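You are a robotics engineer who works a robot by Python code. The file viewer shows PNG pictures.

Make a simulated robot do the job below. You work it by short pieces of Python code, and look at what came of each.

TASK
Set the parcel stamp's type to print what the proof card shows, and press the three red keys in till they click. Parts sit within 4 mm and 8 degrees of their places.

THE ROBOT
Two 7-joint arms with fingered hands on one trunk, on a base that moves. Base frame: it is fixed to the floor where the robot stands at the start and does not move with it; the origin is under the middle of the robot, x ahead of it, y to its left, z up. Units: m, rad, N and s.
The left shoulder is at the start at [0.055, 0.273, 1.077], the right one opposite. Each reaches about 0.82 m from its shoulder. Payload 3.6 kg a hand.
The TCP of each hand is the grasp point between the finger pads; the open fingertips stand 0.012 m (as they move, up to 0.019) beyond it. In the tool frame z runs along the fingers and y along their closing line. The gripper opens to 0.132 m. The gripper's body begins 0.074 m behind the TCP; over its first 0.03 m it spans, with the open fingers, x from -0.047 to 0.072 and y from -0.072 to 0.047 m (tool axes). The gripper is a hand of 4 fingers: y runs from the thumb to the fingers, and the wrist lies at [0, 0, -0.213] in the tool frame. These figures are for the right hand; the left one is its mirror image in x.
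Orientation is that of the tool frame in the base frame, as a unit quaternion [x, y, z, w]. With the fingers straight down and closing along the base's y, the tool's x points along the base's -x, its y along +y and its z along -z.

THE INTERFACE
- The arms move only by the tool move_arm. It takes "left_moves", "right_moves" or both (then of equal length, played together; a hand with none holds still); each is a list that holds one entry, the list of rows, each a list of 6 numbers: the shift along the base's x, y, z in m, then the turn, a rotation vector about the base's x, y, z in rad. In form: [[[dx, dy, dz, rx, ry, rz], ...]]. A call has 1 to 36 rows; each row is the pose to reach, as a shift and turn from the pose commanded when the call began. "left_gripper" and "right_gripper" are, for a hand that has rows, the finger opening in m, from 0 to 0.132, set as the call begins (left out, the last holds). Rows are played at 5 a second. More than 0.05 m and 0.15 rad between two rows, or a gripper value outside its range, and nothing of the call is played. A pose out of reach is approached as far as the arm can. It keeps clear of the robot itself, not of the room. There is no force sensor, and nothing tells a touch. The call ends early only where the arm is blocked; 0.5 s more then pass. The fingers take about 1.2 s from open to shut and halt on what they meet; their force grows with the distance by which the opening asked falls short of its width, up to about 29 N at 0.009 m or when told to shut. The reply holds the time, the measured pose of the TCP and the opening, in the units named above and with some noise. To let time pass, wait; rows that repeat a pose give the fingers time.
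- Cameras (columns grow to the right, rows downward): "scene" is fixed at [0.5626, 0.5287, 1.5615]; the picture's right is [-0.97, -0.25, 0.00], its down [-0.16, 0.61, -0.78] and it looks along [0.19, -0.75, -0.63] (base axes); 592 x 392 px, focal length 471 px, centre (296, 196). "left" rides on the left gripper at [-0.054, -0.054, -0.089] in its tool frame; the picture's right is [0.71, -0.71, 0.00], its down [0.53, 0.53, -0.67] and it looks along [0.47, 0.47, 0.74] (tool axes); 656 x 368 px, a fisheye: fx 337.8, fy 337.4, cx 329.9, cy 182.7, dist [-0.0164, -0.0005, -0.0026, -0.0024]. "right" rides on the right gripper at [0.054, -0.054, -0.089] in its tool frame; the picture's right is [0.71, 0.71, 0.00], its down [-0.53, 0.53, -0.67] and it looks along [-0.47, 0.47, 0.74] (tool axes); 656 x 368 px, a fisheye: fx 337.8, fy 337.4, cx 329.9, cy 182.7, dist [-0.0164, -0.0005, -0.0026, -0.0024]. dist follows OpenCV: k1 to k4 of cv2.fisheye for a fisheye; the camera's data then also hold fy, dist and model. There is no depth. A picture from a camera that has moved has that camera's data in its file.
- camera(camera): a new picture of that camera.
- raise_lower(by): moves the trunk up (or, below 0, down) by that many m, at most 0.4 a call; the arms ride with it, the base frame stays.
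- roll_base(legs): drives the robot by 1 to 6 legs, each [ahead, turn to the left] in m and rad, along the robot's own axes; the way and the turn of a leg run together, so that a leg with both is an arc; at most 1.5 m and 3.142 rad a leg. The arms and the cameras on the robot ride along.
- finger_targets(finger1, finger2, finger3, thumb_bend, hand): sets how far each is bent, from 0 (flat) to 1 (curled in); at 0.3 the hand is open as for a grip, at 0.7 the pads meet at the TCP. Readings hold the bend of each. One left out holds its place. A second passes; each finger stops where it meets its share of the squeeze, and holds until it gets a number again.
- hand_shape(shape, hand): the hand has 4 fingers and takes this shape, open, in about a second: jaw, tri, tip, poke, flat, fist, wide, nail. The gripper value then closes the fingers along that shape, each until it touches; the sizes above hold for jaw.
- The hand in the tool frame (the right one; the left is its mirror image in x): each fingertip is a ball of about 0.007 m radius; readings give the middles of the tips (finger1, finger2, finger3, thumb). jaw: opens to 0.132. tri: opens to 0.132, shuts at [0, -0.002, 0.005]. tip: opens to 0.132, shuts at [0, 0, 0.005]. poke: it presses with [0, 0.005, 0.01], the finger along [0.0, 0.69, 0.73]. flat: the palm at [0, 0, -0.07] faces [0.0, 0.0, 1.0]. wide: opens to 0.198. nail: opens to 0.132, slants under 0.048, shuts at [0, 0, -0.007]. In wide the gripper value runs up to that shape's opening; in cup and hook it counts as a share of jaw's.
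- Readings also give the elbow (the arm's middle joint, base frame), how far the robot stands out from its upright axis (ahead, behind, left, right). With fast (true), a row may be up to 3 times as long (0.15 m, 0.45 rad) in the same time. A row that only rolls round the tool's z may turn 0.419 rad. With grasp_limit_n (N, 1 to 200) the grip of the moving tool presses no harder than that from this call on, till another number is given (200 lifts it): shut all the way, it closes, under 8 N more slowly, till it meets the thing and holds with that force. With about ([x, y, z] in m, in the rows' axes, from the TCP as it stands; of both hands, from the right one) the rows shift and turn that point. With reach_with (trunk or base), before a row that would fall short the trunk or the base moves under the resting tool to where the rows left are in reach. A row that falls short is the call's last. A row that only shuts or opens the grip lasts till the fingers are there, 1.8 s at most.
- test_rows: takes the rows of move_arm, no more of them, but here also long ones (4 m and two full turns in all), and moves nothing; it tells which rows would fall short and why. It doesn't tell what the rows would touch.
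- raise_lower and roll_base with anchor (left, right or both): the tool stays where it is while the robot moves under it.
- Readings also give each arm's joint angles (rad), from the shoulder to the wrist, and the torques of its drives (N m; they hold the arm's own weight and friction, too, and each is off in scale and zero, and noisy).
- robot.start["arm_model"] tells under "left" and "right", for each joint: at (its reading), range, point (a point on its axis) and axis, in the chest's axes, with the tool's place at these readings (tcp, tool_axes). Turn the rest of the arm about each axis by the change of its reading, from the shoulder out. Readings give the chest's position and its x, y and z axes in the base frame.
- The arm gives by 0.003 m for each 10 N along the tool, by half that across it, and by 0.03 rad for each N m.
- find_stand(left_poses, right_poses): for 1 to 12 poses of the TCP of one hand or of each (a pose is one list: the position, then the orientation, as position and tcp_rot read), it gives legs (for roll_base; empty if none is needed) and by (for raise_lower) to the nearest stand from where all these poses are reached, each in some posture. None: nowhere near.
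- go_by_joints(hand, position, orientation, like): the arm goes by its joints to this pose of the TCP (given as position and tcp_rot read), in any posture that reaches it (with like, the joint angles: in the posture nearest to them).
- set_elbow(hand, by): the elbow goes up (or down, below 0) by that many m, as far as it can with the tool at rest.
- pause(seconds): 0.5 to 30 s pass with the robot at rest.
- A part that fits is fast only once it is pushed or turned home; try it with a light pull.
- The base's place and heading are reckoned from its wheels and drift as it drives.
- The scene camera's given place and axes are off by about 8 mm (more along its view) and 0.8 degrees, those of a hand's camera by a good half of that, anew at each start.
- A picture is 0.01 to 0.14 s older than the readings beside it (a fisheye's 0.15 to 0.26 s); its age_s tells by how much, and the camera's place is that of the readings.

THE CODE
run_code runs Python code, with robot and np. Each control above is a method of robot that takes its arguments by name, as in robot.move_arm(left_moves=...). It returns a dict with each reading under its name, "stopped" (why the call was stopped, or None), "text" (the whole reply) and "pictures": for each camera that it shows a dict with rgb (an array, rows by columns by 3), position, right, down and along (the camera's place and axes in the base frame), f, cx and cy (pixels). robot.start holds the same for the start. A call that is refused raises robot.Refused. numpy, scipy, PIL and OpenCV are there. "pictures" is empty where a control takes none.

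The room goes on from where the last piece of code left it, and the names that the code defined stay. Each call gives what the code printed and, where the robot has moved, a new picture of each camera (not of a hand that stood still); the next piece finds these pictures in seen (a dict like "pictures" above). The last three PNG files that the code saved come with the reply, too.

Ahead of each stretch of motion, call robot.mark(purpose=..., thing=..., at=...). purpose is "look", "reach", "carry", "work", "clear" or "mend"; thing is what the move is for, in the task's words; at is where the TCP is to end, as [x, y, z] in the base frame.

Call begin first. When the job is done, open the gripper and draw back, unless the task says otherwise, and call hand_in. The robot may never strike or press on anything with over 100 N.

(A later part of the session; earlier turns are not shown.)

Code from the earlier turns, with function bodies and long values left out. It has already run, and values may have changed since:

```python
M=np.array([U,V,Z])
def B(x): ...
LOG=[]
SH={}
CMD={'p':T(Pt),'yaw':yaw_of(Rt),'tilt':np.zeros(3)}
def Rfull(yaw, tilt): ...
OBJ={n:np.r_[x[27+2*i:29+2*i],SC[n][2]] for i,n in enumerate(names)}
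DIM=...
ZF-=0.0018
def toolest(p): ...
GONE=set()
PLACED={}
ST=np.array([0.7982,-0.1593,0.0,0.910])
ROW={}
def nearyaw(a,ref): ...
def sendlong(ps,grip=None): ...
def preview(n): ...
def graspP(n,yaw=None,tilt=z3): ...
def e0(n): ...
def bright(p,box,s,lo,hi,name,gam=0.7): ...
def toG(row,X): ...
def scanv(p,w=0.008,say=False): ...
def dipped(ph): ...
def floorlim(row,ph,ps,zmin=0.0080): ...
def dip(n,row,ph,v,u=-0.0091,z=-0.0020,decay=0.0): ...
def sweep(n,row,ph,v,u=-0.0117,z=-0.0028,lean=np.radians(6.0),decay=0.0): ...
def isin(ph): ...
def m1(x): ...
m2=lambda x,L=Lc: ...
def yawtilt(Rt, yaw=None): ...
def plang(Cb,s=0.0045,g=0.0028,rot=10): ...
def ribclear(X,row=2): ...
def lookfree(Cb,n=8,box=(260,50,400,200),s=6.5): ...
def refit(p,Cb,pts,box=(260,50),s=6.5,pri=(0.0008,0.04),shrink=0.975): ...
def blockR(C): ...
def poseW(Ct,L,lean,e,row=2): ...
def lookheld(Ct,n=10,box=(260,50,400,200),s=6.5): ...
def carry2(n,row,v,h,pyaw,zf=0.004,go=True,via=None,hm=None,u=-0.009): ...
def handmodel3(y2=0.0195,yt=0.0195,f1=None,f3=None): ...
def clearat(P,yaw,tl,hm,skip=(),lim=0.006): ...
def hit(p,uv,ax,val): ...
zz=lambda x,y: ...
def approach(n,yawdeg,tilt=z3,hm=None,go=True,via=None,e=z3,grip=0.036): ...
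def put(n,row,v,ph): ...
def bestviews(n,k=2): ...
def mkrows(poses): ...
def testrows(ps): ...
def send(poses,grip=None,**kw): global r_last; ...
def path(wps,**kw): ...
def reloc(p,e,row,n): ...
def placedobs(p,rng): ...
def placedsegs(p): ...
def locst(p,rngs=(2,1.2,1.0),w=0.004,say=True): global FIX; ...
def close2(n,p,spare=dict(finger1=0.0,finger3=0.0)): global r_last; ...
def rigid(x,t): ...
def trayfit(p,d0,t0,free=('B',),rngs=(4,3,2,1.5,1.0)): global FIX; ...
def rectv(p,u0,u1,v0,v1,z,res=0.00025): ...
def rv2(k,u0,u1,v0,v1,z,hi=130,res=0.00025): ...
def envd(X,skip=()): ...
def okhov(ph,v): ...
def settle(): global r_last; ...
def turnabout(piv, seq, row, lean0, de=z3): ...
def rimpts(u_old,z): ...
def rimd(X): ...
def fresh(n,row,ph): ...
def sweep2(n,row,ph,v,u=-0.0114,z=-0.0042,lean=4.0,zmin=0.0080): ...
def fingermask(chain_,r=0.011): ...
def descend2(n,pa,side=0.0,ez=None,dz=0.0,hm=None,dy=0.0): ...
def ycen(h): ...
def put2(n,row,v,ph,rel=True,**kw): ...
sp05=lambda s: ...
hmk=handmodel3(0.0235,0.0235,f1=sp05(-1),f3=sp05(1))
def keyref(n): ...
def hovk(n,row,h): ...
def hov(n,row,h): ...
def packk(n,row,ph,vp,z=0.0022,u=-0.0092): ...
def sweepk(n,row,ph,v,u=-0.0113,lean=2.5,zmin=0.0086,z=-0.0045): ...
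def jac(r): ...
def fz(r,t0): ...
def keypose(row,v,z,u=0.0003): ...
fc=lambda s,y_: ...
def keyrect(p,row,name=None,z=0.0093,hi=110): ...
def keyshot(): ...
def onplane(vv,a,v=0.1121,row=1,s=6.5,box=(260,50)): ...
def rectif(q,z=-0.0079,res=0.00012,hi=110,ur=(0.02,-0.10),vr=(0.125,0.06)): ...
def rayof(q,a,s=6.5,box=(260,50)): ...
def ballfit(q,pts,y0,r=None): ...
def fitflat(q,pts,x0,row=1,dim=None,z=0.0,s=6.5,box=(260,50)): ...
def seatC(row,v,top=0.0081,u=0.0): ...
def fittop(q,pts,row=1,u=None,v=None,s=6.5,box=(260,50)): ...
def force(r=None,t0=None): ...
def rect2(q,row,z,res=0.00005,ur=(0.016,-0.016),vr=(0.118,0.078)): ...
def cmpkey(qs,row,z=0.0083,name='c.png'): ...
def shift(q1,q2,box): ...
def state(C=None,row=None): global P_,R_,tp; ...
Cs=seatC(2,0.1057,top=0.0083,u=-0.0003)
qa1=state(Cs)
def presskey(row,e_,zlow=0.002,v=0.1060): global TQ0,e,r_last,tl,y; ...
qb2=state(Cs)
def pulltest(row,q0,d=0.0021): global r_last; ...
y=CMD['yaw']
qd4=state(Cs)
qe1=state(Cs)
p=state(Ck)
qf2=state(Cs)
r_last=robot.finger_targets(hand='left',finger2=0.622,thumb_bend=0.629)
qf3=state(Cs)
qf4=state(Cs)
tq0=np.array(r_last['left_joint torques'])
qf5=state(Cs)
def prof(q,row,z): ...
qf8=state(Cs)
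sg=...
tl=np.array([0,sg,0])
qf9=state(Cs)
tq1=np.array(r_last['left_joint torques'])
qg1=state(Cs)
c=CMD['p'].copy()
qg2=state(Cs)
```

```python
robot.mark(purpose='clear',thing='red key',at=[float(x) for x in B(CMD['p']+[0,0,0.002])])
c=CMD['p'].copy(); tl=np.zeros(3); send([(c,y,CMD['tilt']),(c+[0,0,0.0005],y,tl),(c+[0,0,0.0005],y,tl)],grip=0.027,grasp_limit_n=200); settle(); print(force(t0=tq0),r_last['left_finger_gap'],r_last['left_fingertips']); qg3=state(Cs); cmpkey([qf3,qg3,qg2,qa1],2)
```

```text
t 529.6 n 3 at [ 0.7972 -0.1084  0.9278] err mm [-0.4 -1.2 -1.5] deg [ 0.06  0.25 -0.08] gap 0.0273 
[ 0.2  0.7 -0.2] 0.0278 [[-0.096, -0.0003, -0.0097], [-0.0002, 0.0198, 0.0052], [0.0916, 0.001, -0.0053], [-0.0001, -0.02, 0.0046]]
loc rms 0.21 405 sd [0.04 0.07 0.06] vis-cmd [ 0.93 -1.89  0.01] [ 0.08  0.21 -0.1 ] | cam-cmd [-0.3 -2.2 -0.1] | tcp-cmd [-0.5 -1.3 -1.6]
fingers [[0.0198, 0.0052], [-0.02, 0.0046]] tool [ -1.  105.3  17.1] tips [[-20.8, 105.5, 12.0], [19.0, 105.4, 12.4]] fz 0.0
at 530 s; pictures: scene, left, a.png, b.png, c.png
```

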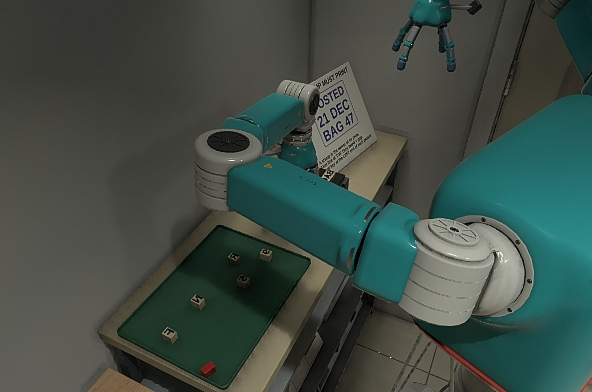

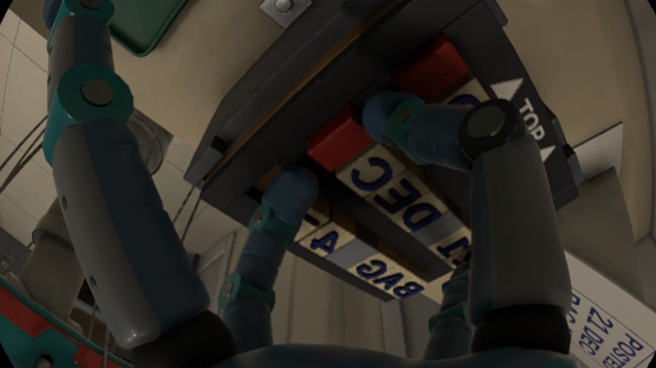

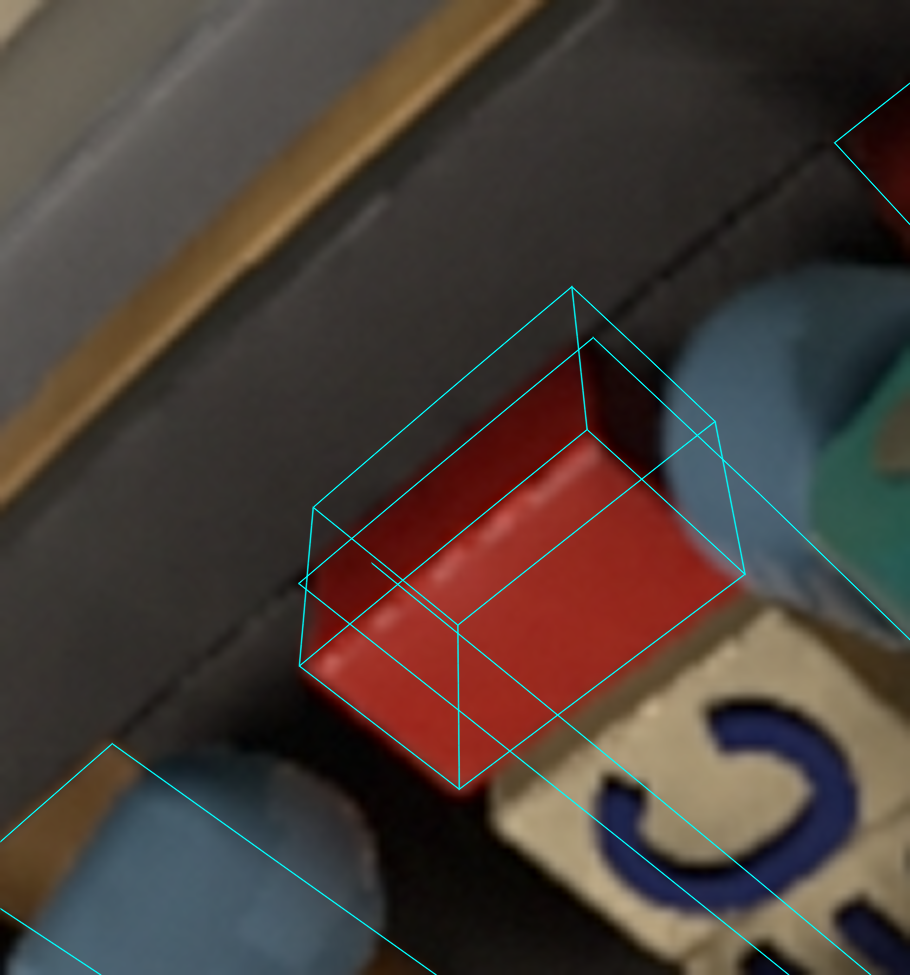

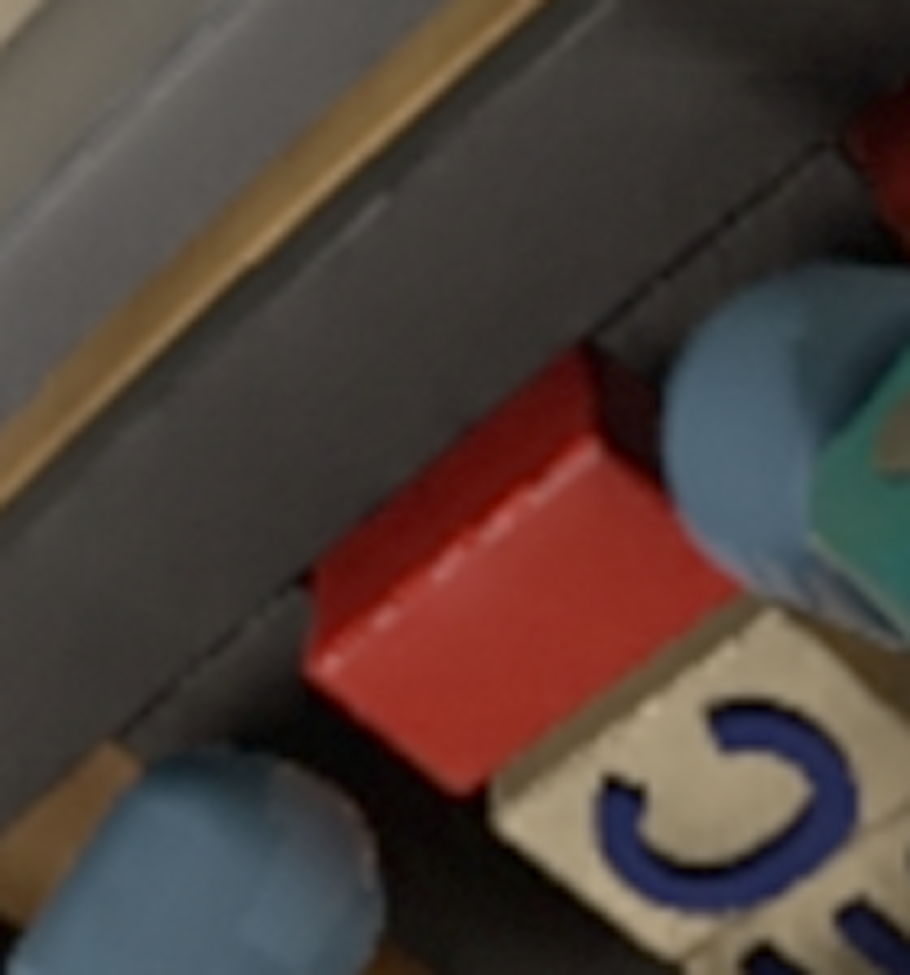

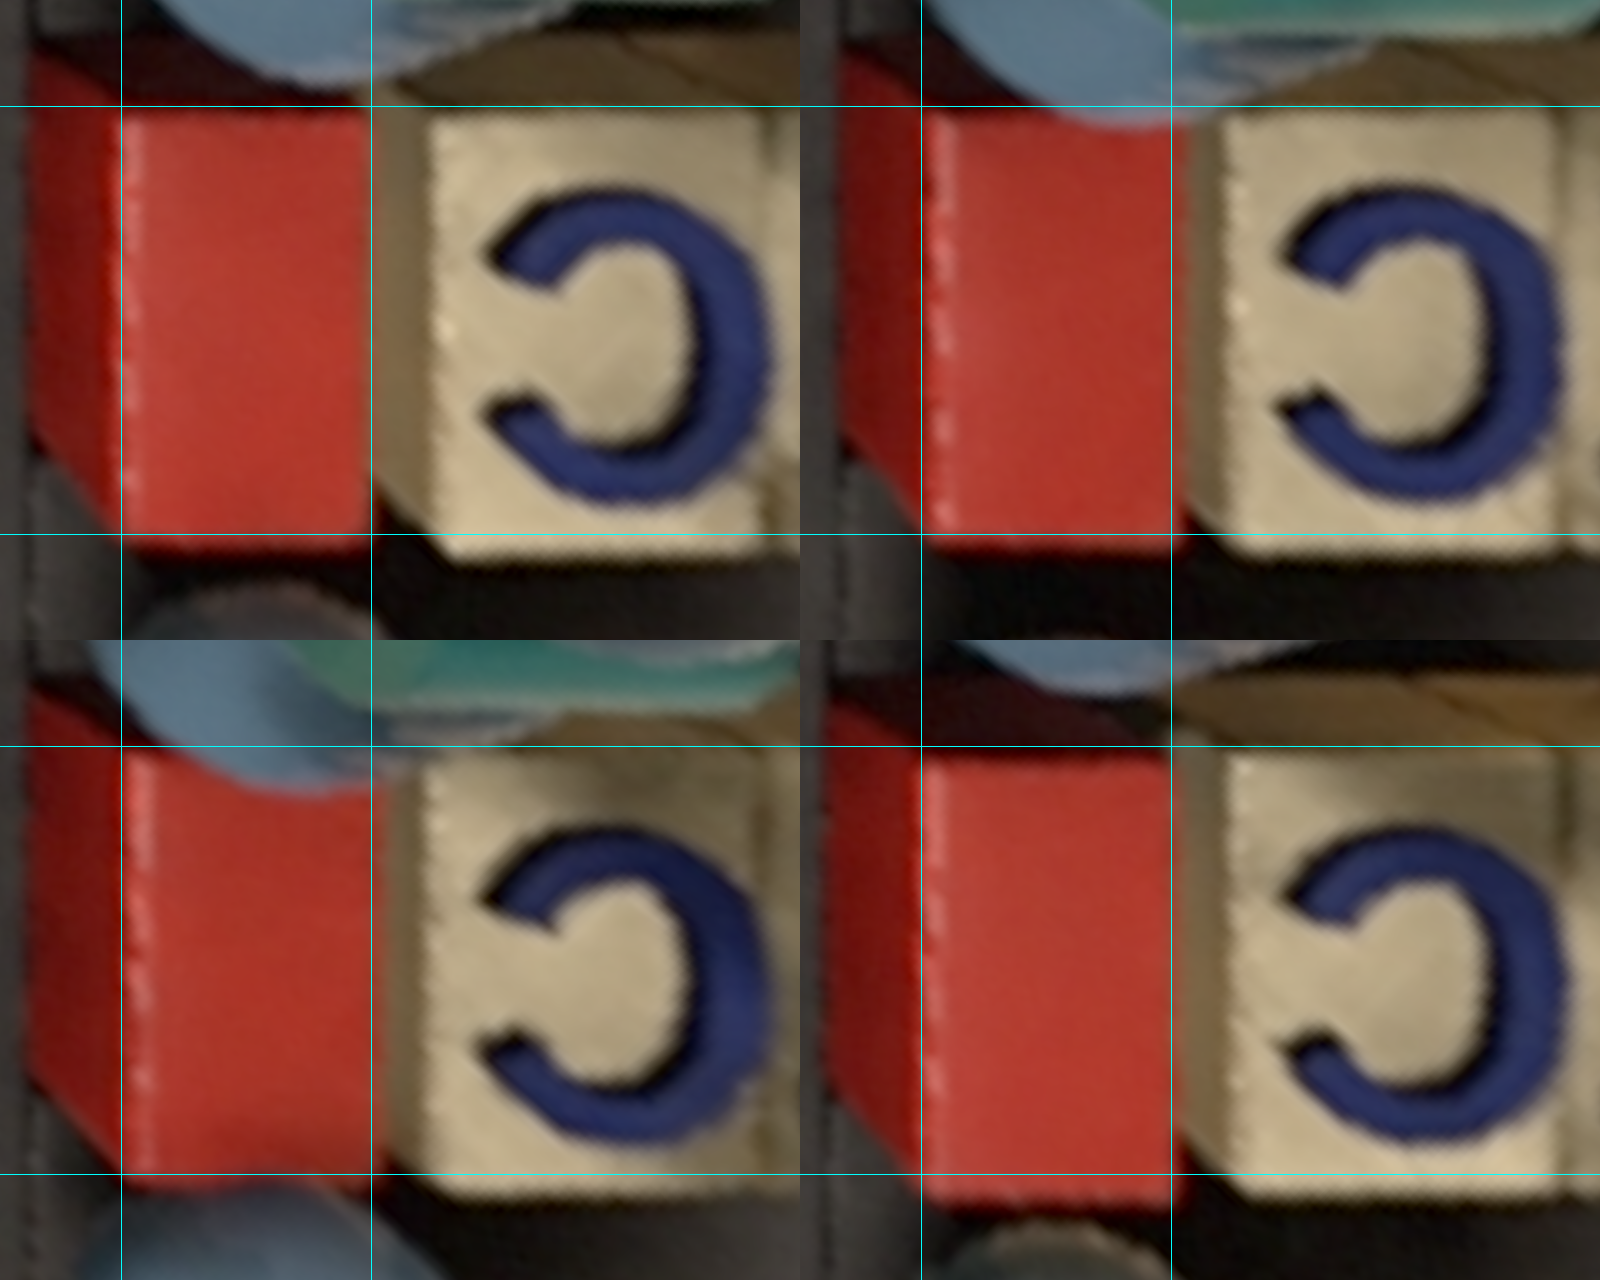

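```python
def edges(q,row=2,z=0.0083,xr=(150,200),xb=(160,340)):
    im=rect2(q,row,z).astype(float); R=im[...,0]; red=im[...,0]-im[...,1]
    def cross(pr,lo,hi,up):
        seg=pr[lo:hi]; a,b=seg[:6].mean(),seg[-6:].mean(); m=(a+b)/2; s=(seg-m)*(1 if b>a else -1); i=np.where((s[:-1]<0)&(s[1:]>=0))[0][0]; return lo+i+(-s[i])/(s[i+1]-s[i])
    top=cross(R[:,xr[0]:xr[1]].mean(1),85,145,1); bot=cross(R[:,xb[0]:xb[1]].mean(1),520,590,0)
    left=cross(R[200:480].mean(0),90,165,1); right=cross(im[200:480,:,1].mean(0),345,405,1); cl=cross(im[150:230,:,1].mean(0),405,460,1)
    ct=cross(im[:,600:740,1].mean(1),85,145,1); cb=cross(im[:,470:740,1].mean(1),530,590,1)
    return np.round([top,bot,bot-top,left,right,right-left,cl,ct,cb,cb-ct],1)
for nm,q in dict(qa1=qa1,p=p,qb2=qb2,qd4=qd4,qe1=qe1,qf2=qf2,qf3=qf3,qf4=qf4,qg3=qg3).items():
    try: print(nm,edges(q,xr=(150,185)))
    except Exception as ex: print(nm,ex)
```

```text
qa1 [120.8 558.5 437.7 115.6 376.  260.3 429.1 102.6 551.8 449.2]
p [117.5 555.6 438.  120.8 380.8 260.  430.1 125.  549.2 424.2]
qb2 [112.3 543.2 430.9 111.7 370.4 258.7 432.3 110.4 550.2 439.8]
qd4 [112.9 545.9 433.  111.9 371.8 259.9 435.1 116.5 551.  434.5]
qe1 [116.1 544.2 428.1 110.2 367.4 257.2 433.5 112.1 553.3 441.2]
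qf2 [113.2 545.6 432.4 113.1 373.  259.9 435.  115.1 550.2 435.1]
qf3 [112.9 544.3 431.3 111.8 368.4 256.5 434.2 114.5 552.5 438. ]
qf4 [113.9 544.7 430.8 109.2 365.6 256.4 431.3 107.2 552.2 445.1]
qg3 [116.7 544.9 428.2 124.3 381.9 257.6 428.  112.3 550.3 438. ]
at 530 s; pictures: none, as the robot has not moved
```

```python
names=list(SH)
for nm in names[-75:]:
    q=SH[nm]
    if 'read' not in q or 'd' not in q: continue
    try:
        P0,R0=toolest(q); g1=toG(1,P0); row=1 if abs(g1[0])<0.02 else 2; g=toG(row,P0); ft=np.array(q['read']['left_fingertips'])
        s=f"{nm} t{q['read']['t']} row{row} tool {np.round(g*1e3,1)} v-c {np.round((P0-q['cmd']['p'])*1e3,1)} f {ft[1,1]*1e3:.1f},{ft[3,1]*1e3:.1f}"
        if abs(g[0])<0.004 and abs(g[1]-0.106)<0.004 and g[2]<0.03:
            try: s+=' '+str(edges(q,row,xr=(150,185))[:7])
            except Exception as ex: pass
        print(s)
    except Exception as ex: print(nm,'x',ex)
```

```text
.7  12.7] v-c [-0.1 -1.2 -1.4] f 24.1,-23.2 [131.2 528.2 396.9 128.  365.5 237.4 443.7]
Z206 t418.8 row1 tool [ -7.4 105.2  13.6] v-c [-0.4 -1.7 -1.1] f 24.1,-23.2
Z207 t420.4 row1 tool [ -2.5 106.4  16.8] v-c [-0.5 -1.2 -0.4] f 24.1,-23.2 [133.  567.5 434.5 135.4 384.3 248.9 445. ]
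Z208 t422.2 row1 tool [ -2.7 106.3  14. ] v-c [-0.7 -1.2 -0.9] f 18.1,-18.0 [ 90.2 554.6 464.4 132.2 388.2 256.  422.7]
Z209 t424.9 row1 tool [ -3.  106.   13.1] v-c [-0.3 -1.6 -1. ] f 22.9,-23.0 [132.2 576.5 444.2 142.9 393.3 250.4 441.8]
Z210 t426.2 row1 tool [ -1.8 106.   13.6] v-c [ 0.9 -1.6 -0.5] f 17.3,-15.3 [120.9 563.7 442.8 140.9 393.6 252.7 442.8]
Z211 t427.9 row1 tool [ -2.2 106.8  20.2] v-c [-0.3 -0.8 -0.9] f 16.6,-12.1 [104.2 562.1 457.8 101.7 355.9 254.2 422.4]
Z212 t429.4 row1 tool [  0.4 106.1  17.7] v-c [-0.1 -1.2 -1.6] f 16.6,-12.1 [114.2 562.9 448.7 115.1 391.3 276.2 425.5]
Z213 t432.0 row1 tool [  0.2 119.   23.1] v-c [-1.  -1.3 -3. ] f 16.6,-12.1
Z214 t433.7 row1 tool [ -0.1 119.1  21.4] v-c [-1.3 -0.9 -2.7] f 24.3,-23.4
Z215 t435.5 row1 tool [  2.7 116.2  17.9] v-c [ 0.2 -1.3 -1.8] f 24.3,-23.4
Z216 t436.6 row1 tool [  2.3 116.2  18.5] v-c [-0.2 -1.3 -1.2] f 15.4,-14.8
H217 t436.6 row1 tool [  2.3 116.2  18.5] v-c [-0.2 -1.3 -1.2] f 15.4,-14.8
H218 t438.6 row1 tool [ -1.3 104.3  22.2] v-c [-0.6 -1.4 -0.6] f 15.4,-14.8 [114.  567.9 454.  110.6 376.4 265.9 442.2]
H219 t439.6 row1 tool [ -0.6 104.6  17.1] v-c [-0.7 -1.1 -1.2] f 15.4,-14.8 [129.4 580.6 451.2 118.2 368.9 250.7 442.8]
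H220 t441.8 row1 tool [ -0.2 103.8  15. ] v-c [-1.3 -1.6 -1.3] f 15.4,-14.8 [139.6 570.6 431.  117.2 396.1 278.8 454.9]
Z221 t443.6 row1 tool [  0.6 105.2  12.9] v-c [-1.3 -1.3 -2.4] f 21.5,-19.7 [128.4 559.3 430.8 127.4 384.3 256.9 433.4]
Z222 t445.2 row1 tool [  0.3 106.   25.7] v-c [-0.5 -1.1 -1.4] f 20.0,-19.7 [129.  559.3 430.3 125.8 384.6 258.8 430.2]
Z223 t448.4 row1 tool [  0.7 105.8  20.4] v-c [-0.6 -2.3 13.6] f 6.5,-5.0 [127.1 556.3 429.2 150.1 367.6 217.5 408.4]
Z225 t451.4 row1 tool [  0.5 106.4  24.7] v-c [-0.  -0.6 -1.6] f 19.3,-20.0 [120.8 545.2 424.5 117.8 372.4 254.6 431.1]
Z226 t453.0 row1 tool [ -0.6 106.   13.3] v-c [-0.9 -0.8 -1.4] f 19.3,-20.0 [123.  544.7 421.7 117.2 371.3 254.1 431.9]
Z227 t454.0 row1 tool [ -0.4 106.   13.5] v-c [-0.7 -0.8 -1.2] f 16.6,-16.4 [127.9 544.  416.2 116.9 371.7 254.7 431.1]
Z228 t455.4 row1 tool [  0.4 105.5  16.1] v-c [-0.3 -1.3 -0.8] f 16.6,-16.9 [123.7 541.3 417.6 119.4 374.4 255.  433.6]
Z229 t456.8 row1 tool [  0.2 106.1  13.2] v-c [ 0.2 -1.  -0.9] f 17.3,-16.2 [127.2 542.4 415.2 119.3 374.5 255.2 434.5]
Z230 t457.7 row1 tool [ -1.  105.9  14.3] v-c [-1.  -1.2  0.2] f 14.9,-15.5 [128.9 531.6 402.7 118.1 373.2 255.1 432.9]
Z231 t458.9 row1 tool [ -0.6 105.8  14.6] v-c [-0.6 -1.3 -1.7] f 14.9,-15.5 [128.  530.1 402.1 122.7 377.2 254.5 437. ]
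V232 t460.1 row1 tool [  0.7 111.4  40.9] v-c [ 0.7 -1.7 -1.4] f 23.9,-24.3
A233 t462.9 row2 tool [  7.3 405.6 -52. ] v-c [ 0.8  5.2 -1.7] f 23.9,-24.3
A234 t464.0 row2 tool [  7.4 404.7 -69.8] v-c [ 1.7  4.2 -1.1] f 23.9,-24.3
G235 t465.9 row2 tool [  4.7 404.1 -70.6] v-c [ 0.7  3.7 -1. ] f 16.2,-14.5
H236 t468.9 row2 tool [  0.6 110.7  27.9] v-c [0.8 0.5 2.1] f 14.5,-16.1
H237 t469.4 row2 tool [  0.8 109.6  25.7] v-c [ 1.  -0.5 -0.1] f 14.5,-16.1 [128.4 533.7 405.3 153.5 363.1 209.5 445.4]
H238 t469.4 row2 tool [  0.8 109.6  25.7] v-c [ 1.  -0.5 -0.1] f 14.5,-16.1 [128.1 566.3 438.2 153.1 361.  208.  448.1]
H239 t470.4 row2 tool [ -2.5 104.6  24.1] v-c [0.4 1.1 0.4] f 14.5,-16.1 [118.2 546.9 428.7 110.3 382.1 271.7 431.6]
H240 t470.9 row2 tool [ -2.7 103.1  23.9] v-c [ 0.1 -0.3  0.2] f 14.5,-16.1 [114.6 556.4 441.8 122.1 385.1 263.  452.8]
H241 t472.3 row2 tool [ -0.9 104.2  18.4] v-c [ 0.1 -0.3 -0.4] f 14.5,-16.1 [119.5 580.7 461.2 115.1 373.2 258.1 430.2]
H242 t474.3 row2 tool [  0.6 105.4  15.7] v-c [0.5 0.7 0.2] f 16.6,-14.8 [ 98.3 580.6 482.3 153.8 390.6 236.8 434.1]
Z243 t476.2 row2 tool [ -0.2 104.2  14.2] v-c [ 0.2  0.4 -0. ] f 20.0,-19.0 [120.8 558.5 437.7 115.6 376.  260.3 429.1]
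Z244 t477.9 row2 tool [ -0.5 106.8  25.1] v-c [ 0.   0.8 -0.6] f 7.2,-6.0 [116.7 538.4 421.6 103.5 356.3 252.9 453.6]
Z245 t480.0 row2 tool [  3.3 105.6  22.3] v-c [ 2.8 -1.9 20.1] f 7.9,-3.4 [110.8 544.5 433.7 157.3 352.9 195.6 409.2]
Z246 t482.2 row2 tool [ -0.3 106.   26.1] v-c [0.2 0.  1.4] f 20.5,-20.6 [112.3 543.2 430.9 111.7 370.4 258.7 432.3]
Z247 t483.8 row2 tool [ -0.1 106.2  13.4] v-c [ 1.   0.3 -0.2] f 20.5,-20.6 [110.9 540.8 429.9 105.6 361.3 255.7 426.6]
Z248 t485.1 row2 tool [  0.4 105.9  14.4] v-c [ 1.5 -0.   0.8] f 11.9,-20.0 [110.5 545.8 435.3 122.4 382.4 260.  430.3]
Z249 t486.5 row2 tool [  0.2 105.4  15.9] v-c [ 1.3 -0.5  0.2] f 14.2,-16.8 [139.9 567.8 427.8 138.1 393.3 255.2 429.8]
H250 t486.5 row2 tool [  0.2 105.5  15.9] v-c [ 1.3 -0.4  0.2] f 14.2,-16.8 [139.9 567.5 427.6 136.8 392.9 256.1 428.6]
H251 t488.4 row2 tool [ -2.2 105.2  33.5] v-c [-0.   0.1 -0.3] f 12.8,-18.2
H252 t488.4 row2 tool [ -2.2 105.2  33.5] v-c [-0.   0.1 -0.4] f 12.8,-18.2
H253 t490.1 row2 tool [ -2.8 103.3  23.8] v-c [ 0.8 -0.5 -0.5] f 12.8,-18.2 [108.2 570.7 462.6 117.7 378.8 261.2 446.6]
H254 t491.7 row2 tool [ -3.8 105.2  19.6] v-c [ 1.2  0.6 -0.4] f 12.8,-18.2 [121.8 574.2 452.4 104.8 358.  253.2 424.6]
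H255 t493.6 row2 tool [ -3.6 103.5  15.9] v-c [ 0.3 -0.  -0.5] f 13.5,-18.2 [125.5 567.  441.4 115.9 380.5 264.6 450.3]
Z256 t495.5 row2 tool [ -2.8 105.7  16.5] v-c [0.1 1.  0.7] f 21.2,-19.3 [137.4 569.3 431.9 120.  380.5 260.5 454.2]
Z257 t497.3 row2 tool [  0.8 105.9  26.7] v-c [1.2 0.3 1.2] f 7.2,-6.5 [117.7 543.3 425.6 116.8 383.6 266.8 415. ]
Z259 t501.5 row2 tool [  1.5 104.7  24.7] v-c [ 1.9 -0.9  0.2] f 17.9,-18.5 [112.9 545.9 433.  111.9 371.8 259.9 435.1]
Z260 t503.3 row2 tool [ -0.8 106.1  15.2] v-c [ 1.1 -0.2  1.6] f 17.9,-17.6 [118.6 543.2 424.6 106.7 363.4 256.7 429. ]
Z261 t504.6 row2 tool [ -0.1 105.9  13.8] v-c [ 0.9 -0.5  0.9] f 19.1,-17.9 [116.1 544.2 428.1 110.2 367.4 257.2 433.5]
Z262 t505.9 row2 tool [  2.4 106.5  14.3] v-c [3.4 0.1 1.4] f 19.9,-11.2 [138.5 545.6 407.  110.1 369.5 259.4 428. ]
Z263 t507.2 row2 tool [  2.5 106.4  13.5] v-c [ 3.5 -0.1  0.6] f 22.7,-9.6 [110.2 580.3 470.1 133.5 392.8 259.3 416.5]
Z265 t508.5 row2 tool [  2.4 106.3  13.7] v-c [ 3.4 -0.1  0.8] f 23.5,-8.6 [113.  563.1 450.2 117.1 379.8 262.7 424.5]
Z266 t509.0 row2 tool [  0.2 105.8  13. ] v-c [ 1.2 -0.6  0.1] f 19.6,-19.1 [130.5 580.3 449.8 148.7 391.1 242.3 447.1]
Z267 t511.0 row2 tool [ -2.1 105.9  28.9] v-c [ 1.1 -0.1  0.1] f 20.0,-21.0 [117.5 555.6 438.  120.8 380.8 260.  430.1]
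Z268 t512.9 row2 tool [  0.6 106.5  25.6] v-c [1.8 0.5 0.1] f 7.4,-6.6 [119.1 584.5 465.4 110.4 366.9 256.5 454.8]
Z269 t517.1 row2 tool [  0.4 104.8  24.1] v-c [ 1.6 -1.2 -0.4] f 17.7,-18.3 [113.2 545.6 432.4 113.1 373.  259.9 435. ]
Z270 t519.2 row2 tool [  0.6 104.6  15.8] v-c [ 2.3 -1.5  0.2] f 20.2,-19.6 [112.9 544.3 431.3 111.8 368.4 256.5 434.2]
Z271 t520.4 row2 tool [ -1.4 106.7  13.6] v-c [ 1.2 -0.8  0.2] f 20.2,-19.6 [113.9 544.7 430.8 109.2 365.6 256.4 431.3]
Z272 t522.1 row2 tool [ -0.4 106.   13.1] v-c [ 1.3 -0.9 -0.3] f 15.8,-17.9 [116.7 544.  427.3 112.6 369.8 257.3 430.5]
Z273 t523.2 row2 tool [ -0.4 106.2  15.1] v-c [ 1.3 -0.7 -0.8] f 15.8,-17.9 [118.2 542.7 424.5 120.6 378.1 257.5 431. ]
Z274 t523.2 row2 tool [ -0.4 106.2  15.1] v-c [ 1.3 -0.7 -0.8] f 15.8,-17.9 [118.5 542.8 424.3 120.5 378.1 257.5 431. ]
Z275 t524.4 row2 tool [ -0.4 105.9  13.1] v-c [ 1.3 -1.1 -0. ] f 15.8,-17.9 [119.8 543.9 424.  116.4 373.3 256.9 428.3]
Z276 t525.7 row2 tool [ -0.4 106.1  12.9] v-c [ 1.3 -1.1 -0.2] f 15.8,-17.4 [118.9 539.1 420.2 115.2 373.8 258.6 422.9]
Z277 t526.9 row2 tool [ -0.5 106.2  14.1] v-c [ 1.2 -1.  -1. ] f 15.8,-17.2 [120.8 541.8 421.  119.9 377.5 257.6 423.4]
Z278 t528.1 row2 tool [ -0.7 106.   15.2] v-c [ 1.2 -1.2 -1.4] f 14.4,-17.2 [119.2 540.7 421.5 122.7 379.8 257.1 427.4]
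Z279 t530.1 row2 tool [ -1.  105.3  17.1] v-c [ 0.9 -1.9  0. ] f 19.8,-20.0 [116.7 544.9 428.2 124.3 381.9 257.6 428. ]
at 530 s; pictures: none, as the robot has not moved
```

```python
def wid(q,row=2,z=0.0083):
    im=rect2(q,row,z).astype(float); red=im[...,0]-im[...,2]
    l=edges(q,row,xr=(150,185))[3]; x0=int(l)+22; out=[]
    for a,b in ((x0,x0+25),(x0+25,x0+50)):
        pr=red[:,a:b].mean(1); hi=pr[135:150].mean(); lo=pr[92:100].mean(); m=(hi+lo)/2; s=pr[95:140]-m; i=np.where((s[:-1]<0)&(s[1:]>=0))[0][0]; t=95+i-s[i]/(s[i+1]-s[i])
        hi=pr[505:520].mean(); lo=pr[578:590].mean(); s=(hi+lo)/2-pr[520:590]; i=np.where((s[:-1]<0)&(s[1:]>=0))[0][0]; b_=520+i-s[i]/(s[i+1]-s[i]); out+= [t,b_,b_-t]
    return np.round(out,1)
for nm in ('Z243','Z267','Z246','Z247','Z259','Z261','Z269','Z270','Z271','Z272','Z274','Z278','Z279'): print(nm,wid(SH[nm]))
for nm in ('Z221','Z222','Z225','Z226','Z231'): print(nm,wid(SH[nm],1))
cmpkey([SH['Z222'],SH['Z225'],SH['V232'],qg3],1)
```

```text
Z243 [118.7 559.1 440.4 119.6 559.4 439.8]
Z267 [114.8 554.3 439.4 115.3 554.7 439.4]
Z246 [110.4 540.5 430.1 111.2 540.8 429.6]
Z247 [110.1 541.  430.9 110.6 540.7 430. ]
Z259 [113.3 544.1 430.7 111.7 544.  432.3]
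Z261 [114.1 546.2 432.2 112.6 546.5 433.9]
Z269 [111.  544.  433.  112.9 544.  431.1]
Z270 [111.7 542.3 430.6 111.7 545.  433.3]
Z271 [112.2 546.  433.8 112.4 544.  431.6]
Z272 [112.8 545.4 432.6 111.1 544.9 433.8]
Z274 [111.9 546.2 434.3 111.1 545.1 434. ]
Z278 [110.3 544.9 434.7 113.7 545.1 431.4]
Z279 [114.8 544.5 429.7 114.1 544.7 430.5]
Z221 [126.  561.6 435.6 125.7 561.1 435.4]
Z222 [126.4 557.9 431.5 127.8 559.8 432. ]
Z225 [118.1 546.  427.9 118.5 545.  426.5]
Z226 [121.6 545.5 423.8 120.3 546.6 426.3]
Z231 [120.3 543.3 423.  129.8 535.6 405.8]
at 530 s; pictures: c.png
```

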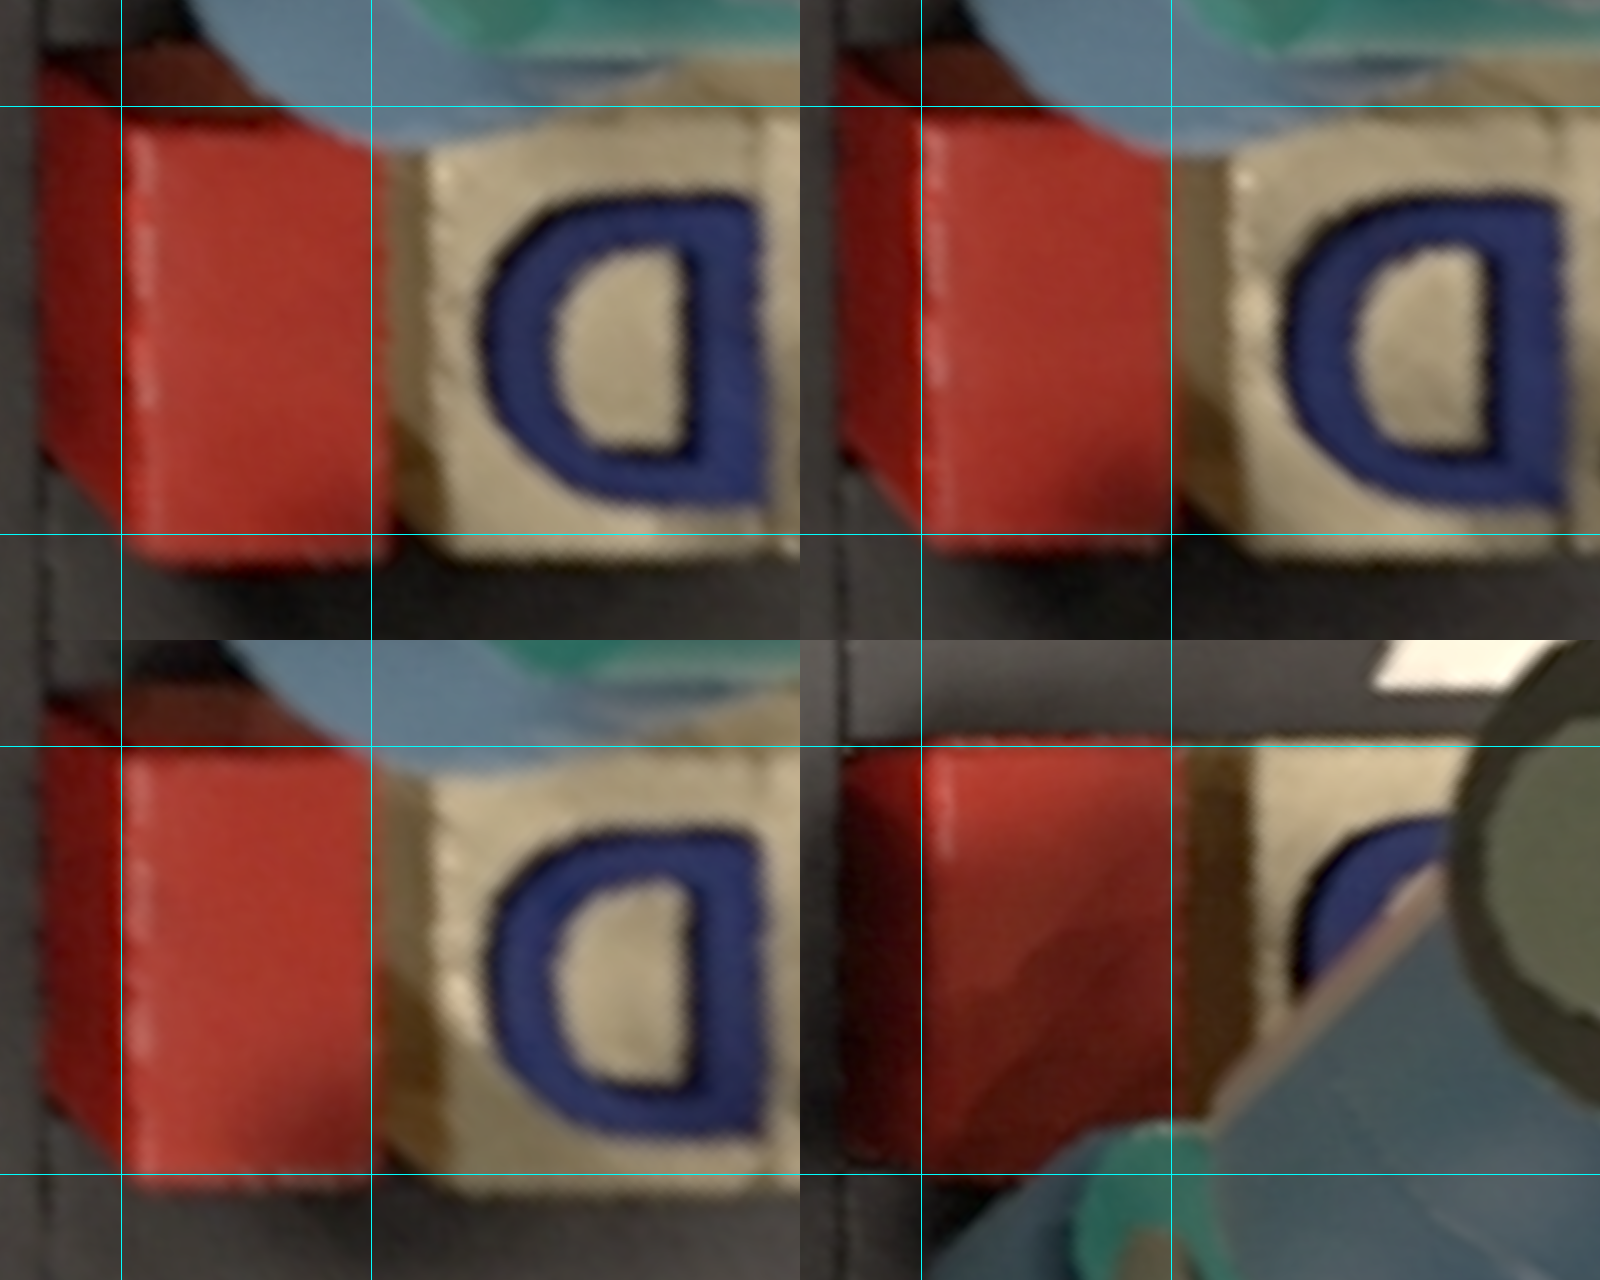

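```python
def seam(q,row=2):
    im=rect2(q,row,0.0,ur=(0.032,-0.032),vr=(0.135,0.105)).astype(float).sum(2); out=[]
    for ua,ub in ((0.027,0.014),(-0.015,-0.027)):
        pr=im[int((0.032-ua)/5e-5):int((0.032-ub)/5e-5)].mean(0); a,b=int((0.135-0.1140)/5e-5),int((0.135-0.1112)/5e-5); seg=pr[a:b]; base=np.linspace(seg[0],seg[-1],len(seg)); w=np.maximum(base-seg,0)**2
        out.append((0.135-(a+(w*np.arange(len(seg))).sum()/w.sum())*5e-5)*1e3)
    return np.round(out,2)
for nm in ('Z243','Z267','Z246','Z247','Z259','Z261','Z269','Z270','Z271','Z272','Z274','Z275','Z276','Z277','Z278','Z279'):
    q=SH[nm]; ed=edges(q,2,xr=(150,185)); s=seam(q); kv=118-(ed[3]+ed[4])/2*0.05; cv_=118-ed[6]*0.05
    print(nm,'seam',s,'key',round(kv,2),'C',round(cv_,2),'| key-seam',round(kv-s.mean(),2),'C-seam',round(cv_-s.mean(),2))
```

```text
Z243 seam [113.14 113.18] key 105.71 C 96.54 | key-seam -7.45 C-seam -16.61
Z267 seam [112.99 113.08] key 105.46 C 96.5 | key-seam -7.58 C-seam -16.54
Z246 seam [112.96 113.11] key 105.95 C 96.38 | key-seam -7.09 C-seam -16.65
Z247 seam [113.26 113.46] key 106.33 C 96.67 | key-seam -7.03 C-seam -16.69
Z259 seam [112.94 113.06] key 105.91 C 96.24 | key-seam -7.09 C-seam -16.75
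Z261 seam [113.14 113.23] key 106.06 C 96.32 | key-seam -7.12 C-seam -16.86
Z269 seam [112.87 112.98] key 105.85 C 96.25 | key-seam -7.08 C-seam -16.68
Z270 seam [113.03 113.11] key 106.0 C 96.29 | key-seam -7.07 C-seam -16.78
Z271 seam [113.06 113.27] key 106.13 C 96.44 | key-seam -7.03 C-seam -16.73
Z272 seam [112.98 113.06] key 105.94 C 96.48 | key-seam -7.08 C-seam -16.55
Z274 seam [112.57 112.61] key 105.54 C 96.45 | key-seam -7.06 C-seam -16.14
Z275 seam [112.78 112.9 ] key 105.76 C 96.58 | key-seam -7.08 C-seam -16.26
Z276 seam [112.88 112.91] key 105.78 C 96.86 | key-seam -7.12 C-seam -16.04
Z277 seam [112.66 112.68] key 105.56 C 96.83 | key-seam -7.11 C-seam -15.84
Z278 seam [112.53 112.56] key 105.44 C 96.63 | key-seam -7.11 C-seam -15.92
Z279 seam [112.37 112.37] key 105.34 C 96.6 | key-seam -7.03 C-seam -15.77
at 530 s; pictures: none, as the robot has not moved
```

```python
print({k:np.round(v,4) for k,v in OBJ.items() if k not in GONE}); print(GONE); print({k:np.round(toG(ROW[k],np.r_[v[:2],ST[3]])*1e3,1)[:2] for k,v in PLACED.items()}); print(ST)
```

```text
{'R': array([ 0.8631,  0.0572, -0.1034]), 'N': array([ 0.8662,  0.1858, -0.0815]), 'F': array([ 0.8682,  0.2708, -0.0463]), '5': array([0.8137, 0.102 , 0.0568]), '9': array([0.8091, 0.0164, 0.0634]), 'k3': array([0.7672, 0.2969, 1.2208])}
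{'Da', 'G', 'O', '1', 'B', '7', '2', 'Ea', 'k1', 'S', 'C', '4', 'P', 'k2', 'Eb', 'A', 'b1', 'b2', 'Db', 'T'}
{'P': array([-0. ,  8.3]), 'O': array([-0. , 24.4]), 'S': array([-0. , 40.6]), 'T': array([-0. , 56.7]), 'Eb': array([ 0. , 72.9]), 'Db': array([-0. , 89.2]), '2': array([-0. ,  8.3]), '1': array([ 0. , 24.3]), 'b2': array([-0. , 40.3]), 'Da': array([ 0. , 56.3]), 'Ea': array([-0. , 72.3]), 'C': array([ 0., 89.]), 'B': array([-0. ,  8.6]), 'A': array([ 0. , 24.7]), 'G': array([ 0. , 40.5]), 'b1': array([ 0. , 56.6]), '4': array([-0. , 72.9]), '7': array([ 0. , 89.4]), 'k1': array([  0. , 105.7]), 'k2': array([ -0., 106.])}
[ 0.7994 -0.1584 -0.0029  0.9122]
at 530 s; pictures: none, as the robot has not moved
```

```python
print('ZF',ZF, DIM)
n='k3'
for yd in (250,70):
    ps=approach(n,yd,e=e0(n),hm=hmk,grip=0.034,go=False)
print(robot.start['arm_model']['left'][-1] if isinstance(robot.start['arm_model']['left'],list) else robot.start['arm_model']['left'].keys())
for i,(r,c) in enumerate(LOG):
    if c['p'][2]<0.86 and c['p'][1]>0.27: print(i,r['t'],np.round(c['p'],4),round(np.degrees(c['yaw']),1),np.round(c['tilt'],3),np.round(np.array(r['left_fingertips'])[[1,3],1:]*1e3,1).tolist())
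```

```text
ZF 0.8218026614433411 {'L': array([0.0216, 0.0158, 0.0173]), 'b': array([0.0214, 0.0155, 0.0174]), 'k': array([0.0214, 0.0125, 0.016 ])}
k3 yaw 249.9 q7 2.26
rows 15 near: {'stamp': ('f2', 0, 5.8), '@Db': ('th', 0, 8.1), '@2': ('f3', 0, 9.0), '@1': ('f3', 0, 9.1), '@b2': ('f3', 1, 10.3), '@Da': ('f3', 1, 11.7), '@Ea': ('f3', 2, 13.2), '@C': ('th', 0, 9.8), '@7': ('f2', 0, 6.0), '@k1': ('th', 0, 1.7), '@k2': ('th', 0, 4.2)}
at grasp {'F': ('f3', 2.3), 'rim': ('th', 0.2)}
k3 yaw 69.9 q7 -0.87
rows 18 near: {'stamp': ('f2', 0, 5.7), '@Db': ('th', 0, 7.1), '@2': ('f3', 0, 8.9), '@1': ('f3', 0, 9.1), '@b2': ('f3', 1, 10.7), '@Da': ('f3', 1, 13.7), '@C': ('th', 0, 9.0), '@b1': ('f3', 2, 13.2), '@4': ('f3', 2, 13.5), '@7': ('f2', 0, 5.8), '@k1': ('th', 0, 1.7), '@k2': ('th', 0, 4.1)}
at grasp {'F': ('f1', 2.4), 'rim': ('f2', -1.6)}
dict_keys(['at', 'range', 'point', 'axis', 'slides', 'tcp', 'tool_axes'])
113 255.3 [0.8133 0.2754 0.8414] 241.0 [0. 0. 0.] [[24.9, 6.6], [-23.5, 3.7]]
114 255.8 [0.8135 0.2751 0.8393] 241.0 [0. 0. 0.] [[24.9, 6.6], [-22.9, 4.0]]
115 258.8 [0.8138 0.2751 0.8436] 241.0 [0. 0. 0.] [[20.2, 4.4], [-30.4, 5.8]]
116 260.8 [0.8158 0.2812 0.8438] 241.0 [0. 0. 0.] [[20.3, 5.2], [-20.3, 5.2]]
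at 530 s; pictures: none, as the robot has not moved
```

```python
n='k3'; tk=np.array([0,0.04,0]); c=CMD['p'].copy(); y0=CMD['yaw']
yaw=nearyaw(OBJ[n][2],np.radians(250)); g=graspP(n,yaw,tk)
via=[(c+[0,0.0005,0.016],y0,np.zeros(3)),(c+[-0.002,0.030,0.034],y0+0.08,tk*0.2),(np.array([0.780,0.17,0.950]),y0+(yaw-y0)*0.68,tk*0.8)]
ps=approach(n,250,tilt=tk,e=e0(n),hm=hmk,go=False,via=via)
for p_,y_,t_ in ps: print(np.round(p_,4),round(np.degrees(y_),1))
print(robot.test_rows(left_moves=[mkrows(ps)])['text'][:400])
```

```text
k3 yaw 249.9 q7 2.26
rows 15 near: {'stamp': ('f2', 0, 8.6), '@Db': ('th', 0, 6.9), '@2': ('f3', 0, 11.8), '@1': ('f3', 0, 12.4), '@C': ('th', 0, 8.8), '@7': ('f2', 0, 5.1), '@k1': ('th', 0, 3.6), '@k2': ('th', 0, 5.9)}
at grasp {'F': ('f3', 6.1), 'rim': ('th', 0.2)}
[ 0.7976 -0.1066  0.9356] 179.9
[ 0.7963 -0.0873  0.9567] 182.9
[ 0.7938 -0.0487  0.9618] 189.4
[ 0.7913 -0.0092  0.9597] 196.3
[0.7888 0.0303 0.9575] 203.2
[0.7863 0.0698 0.9554] 210.0
[0.7838 0.1093 0.9533] 216.9
[0.7813 0.1487 0.9511] 223.8
[0.7783 0.187  0.9425] 230.6
[0.7748 0.2232 0.9265] 237.1
[0.7713 0.2592 0.9106] 243.6
[0.7683 0.2893 0.8935] 249.0
[0.7678 0.2946 0.872 ] 249.9
[0.7678 0.2946 0.8631] 249.9
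[0.7678 0.2946 0.8624] 249.9
every row is in reach
left fingertips at the last pose, as now bent (base frame): [[0.728, 0.189, 0.867], [0.801, 0.122, 0.856], [0.889, 0.091, 0.87], [0.821, 0.156, 0.856]]
at 530 s; pictures: scene
```

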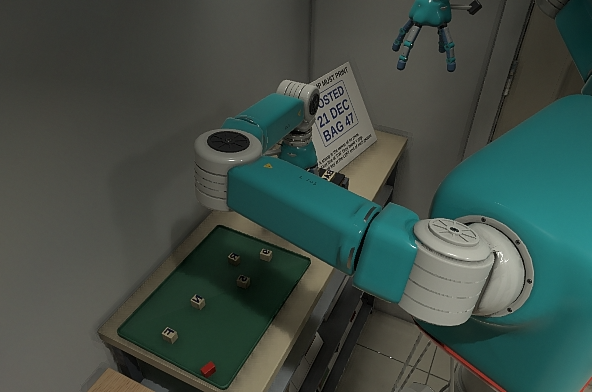

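```python
robot.mark(purpose='reach',thing='red key',at=[float(x) for x in B(g)])
sendlong(ps,grip=0.031); settle(); pa=preview(n)
bright(pa,(240,20,440,200),5,0,130,'b.png')
```

```text
t 533.5 n 15 at [0.7667 0.2943 0.8617] err mm [-1.1 -0.2 -0.7] deg [ 0.07  0.25 -0.21] gap 0.0329 
loc rms 0.19 196 moved {}
vis-cmd [-1.47  3.17 -3.41] [ 0.07  0.22 -0.17] | cam-cmd [ 0.5 -0.9 -0.2] | tcp-cmd [-1.  -0.5 -0.4]
k3 [0.7674 0.2966] 69.7 pts 84 bend [0.06, 0.61, 0.09, 0.6]
at 534 s; pictures: scene, left, a.png, b.png
```

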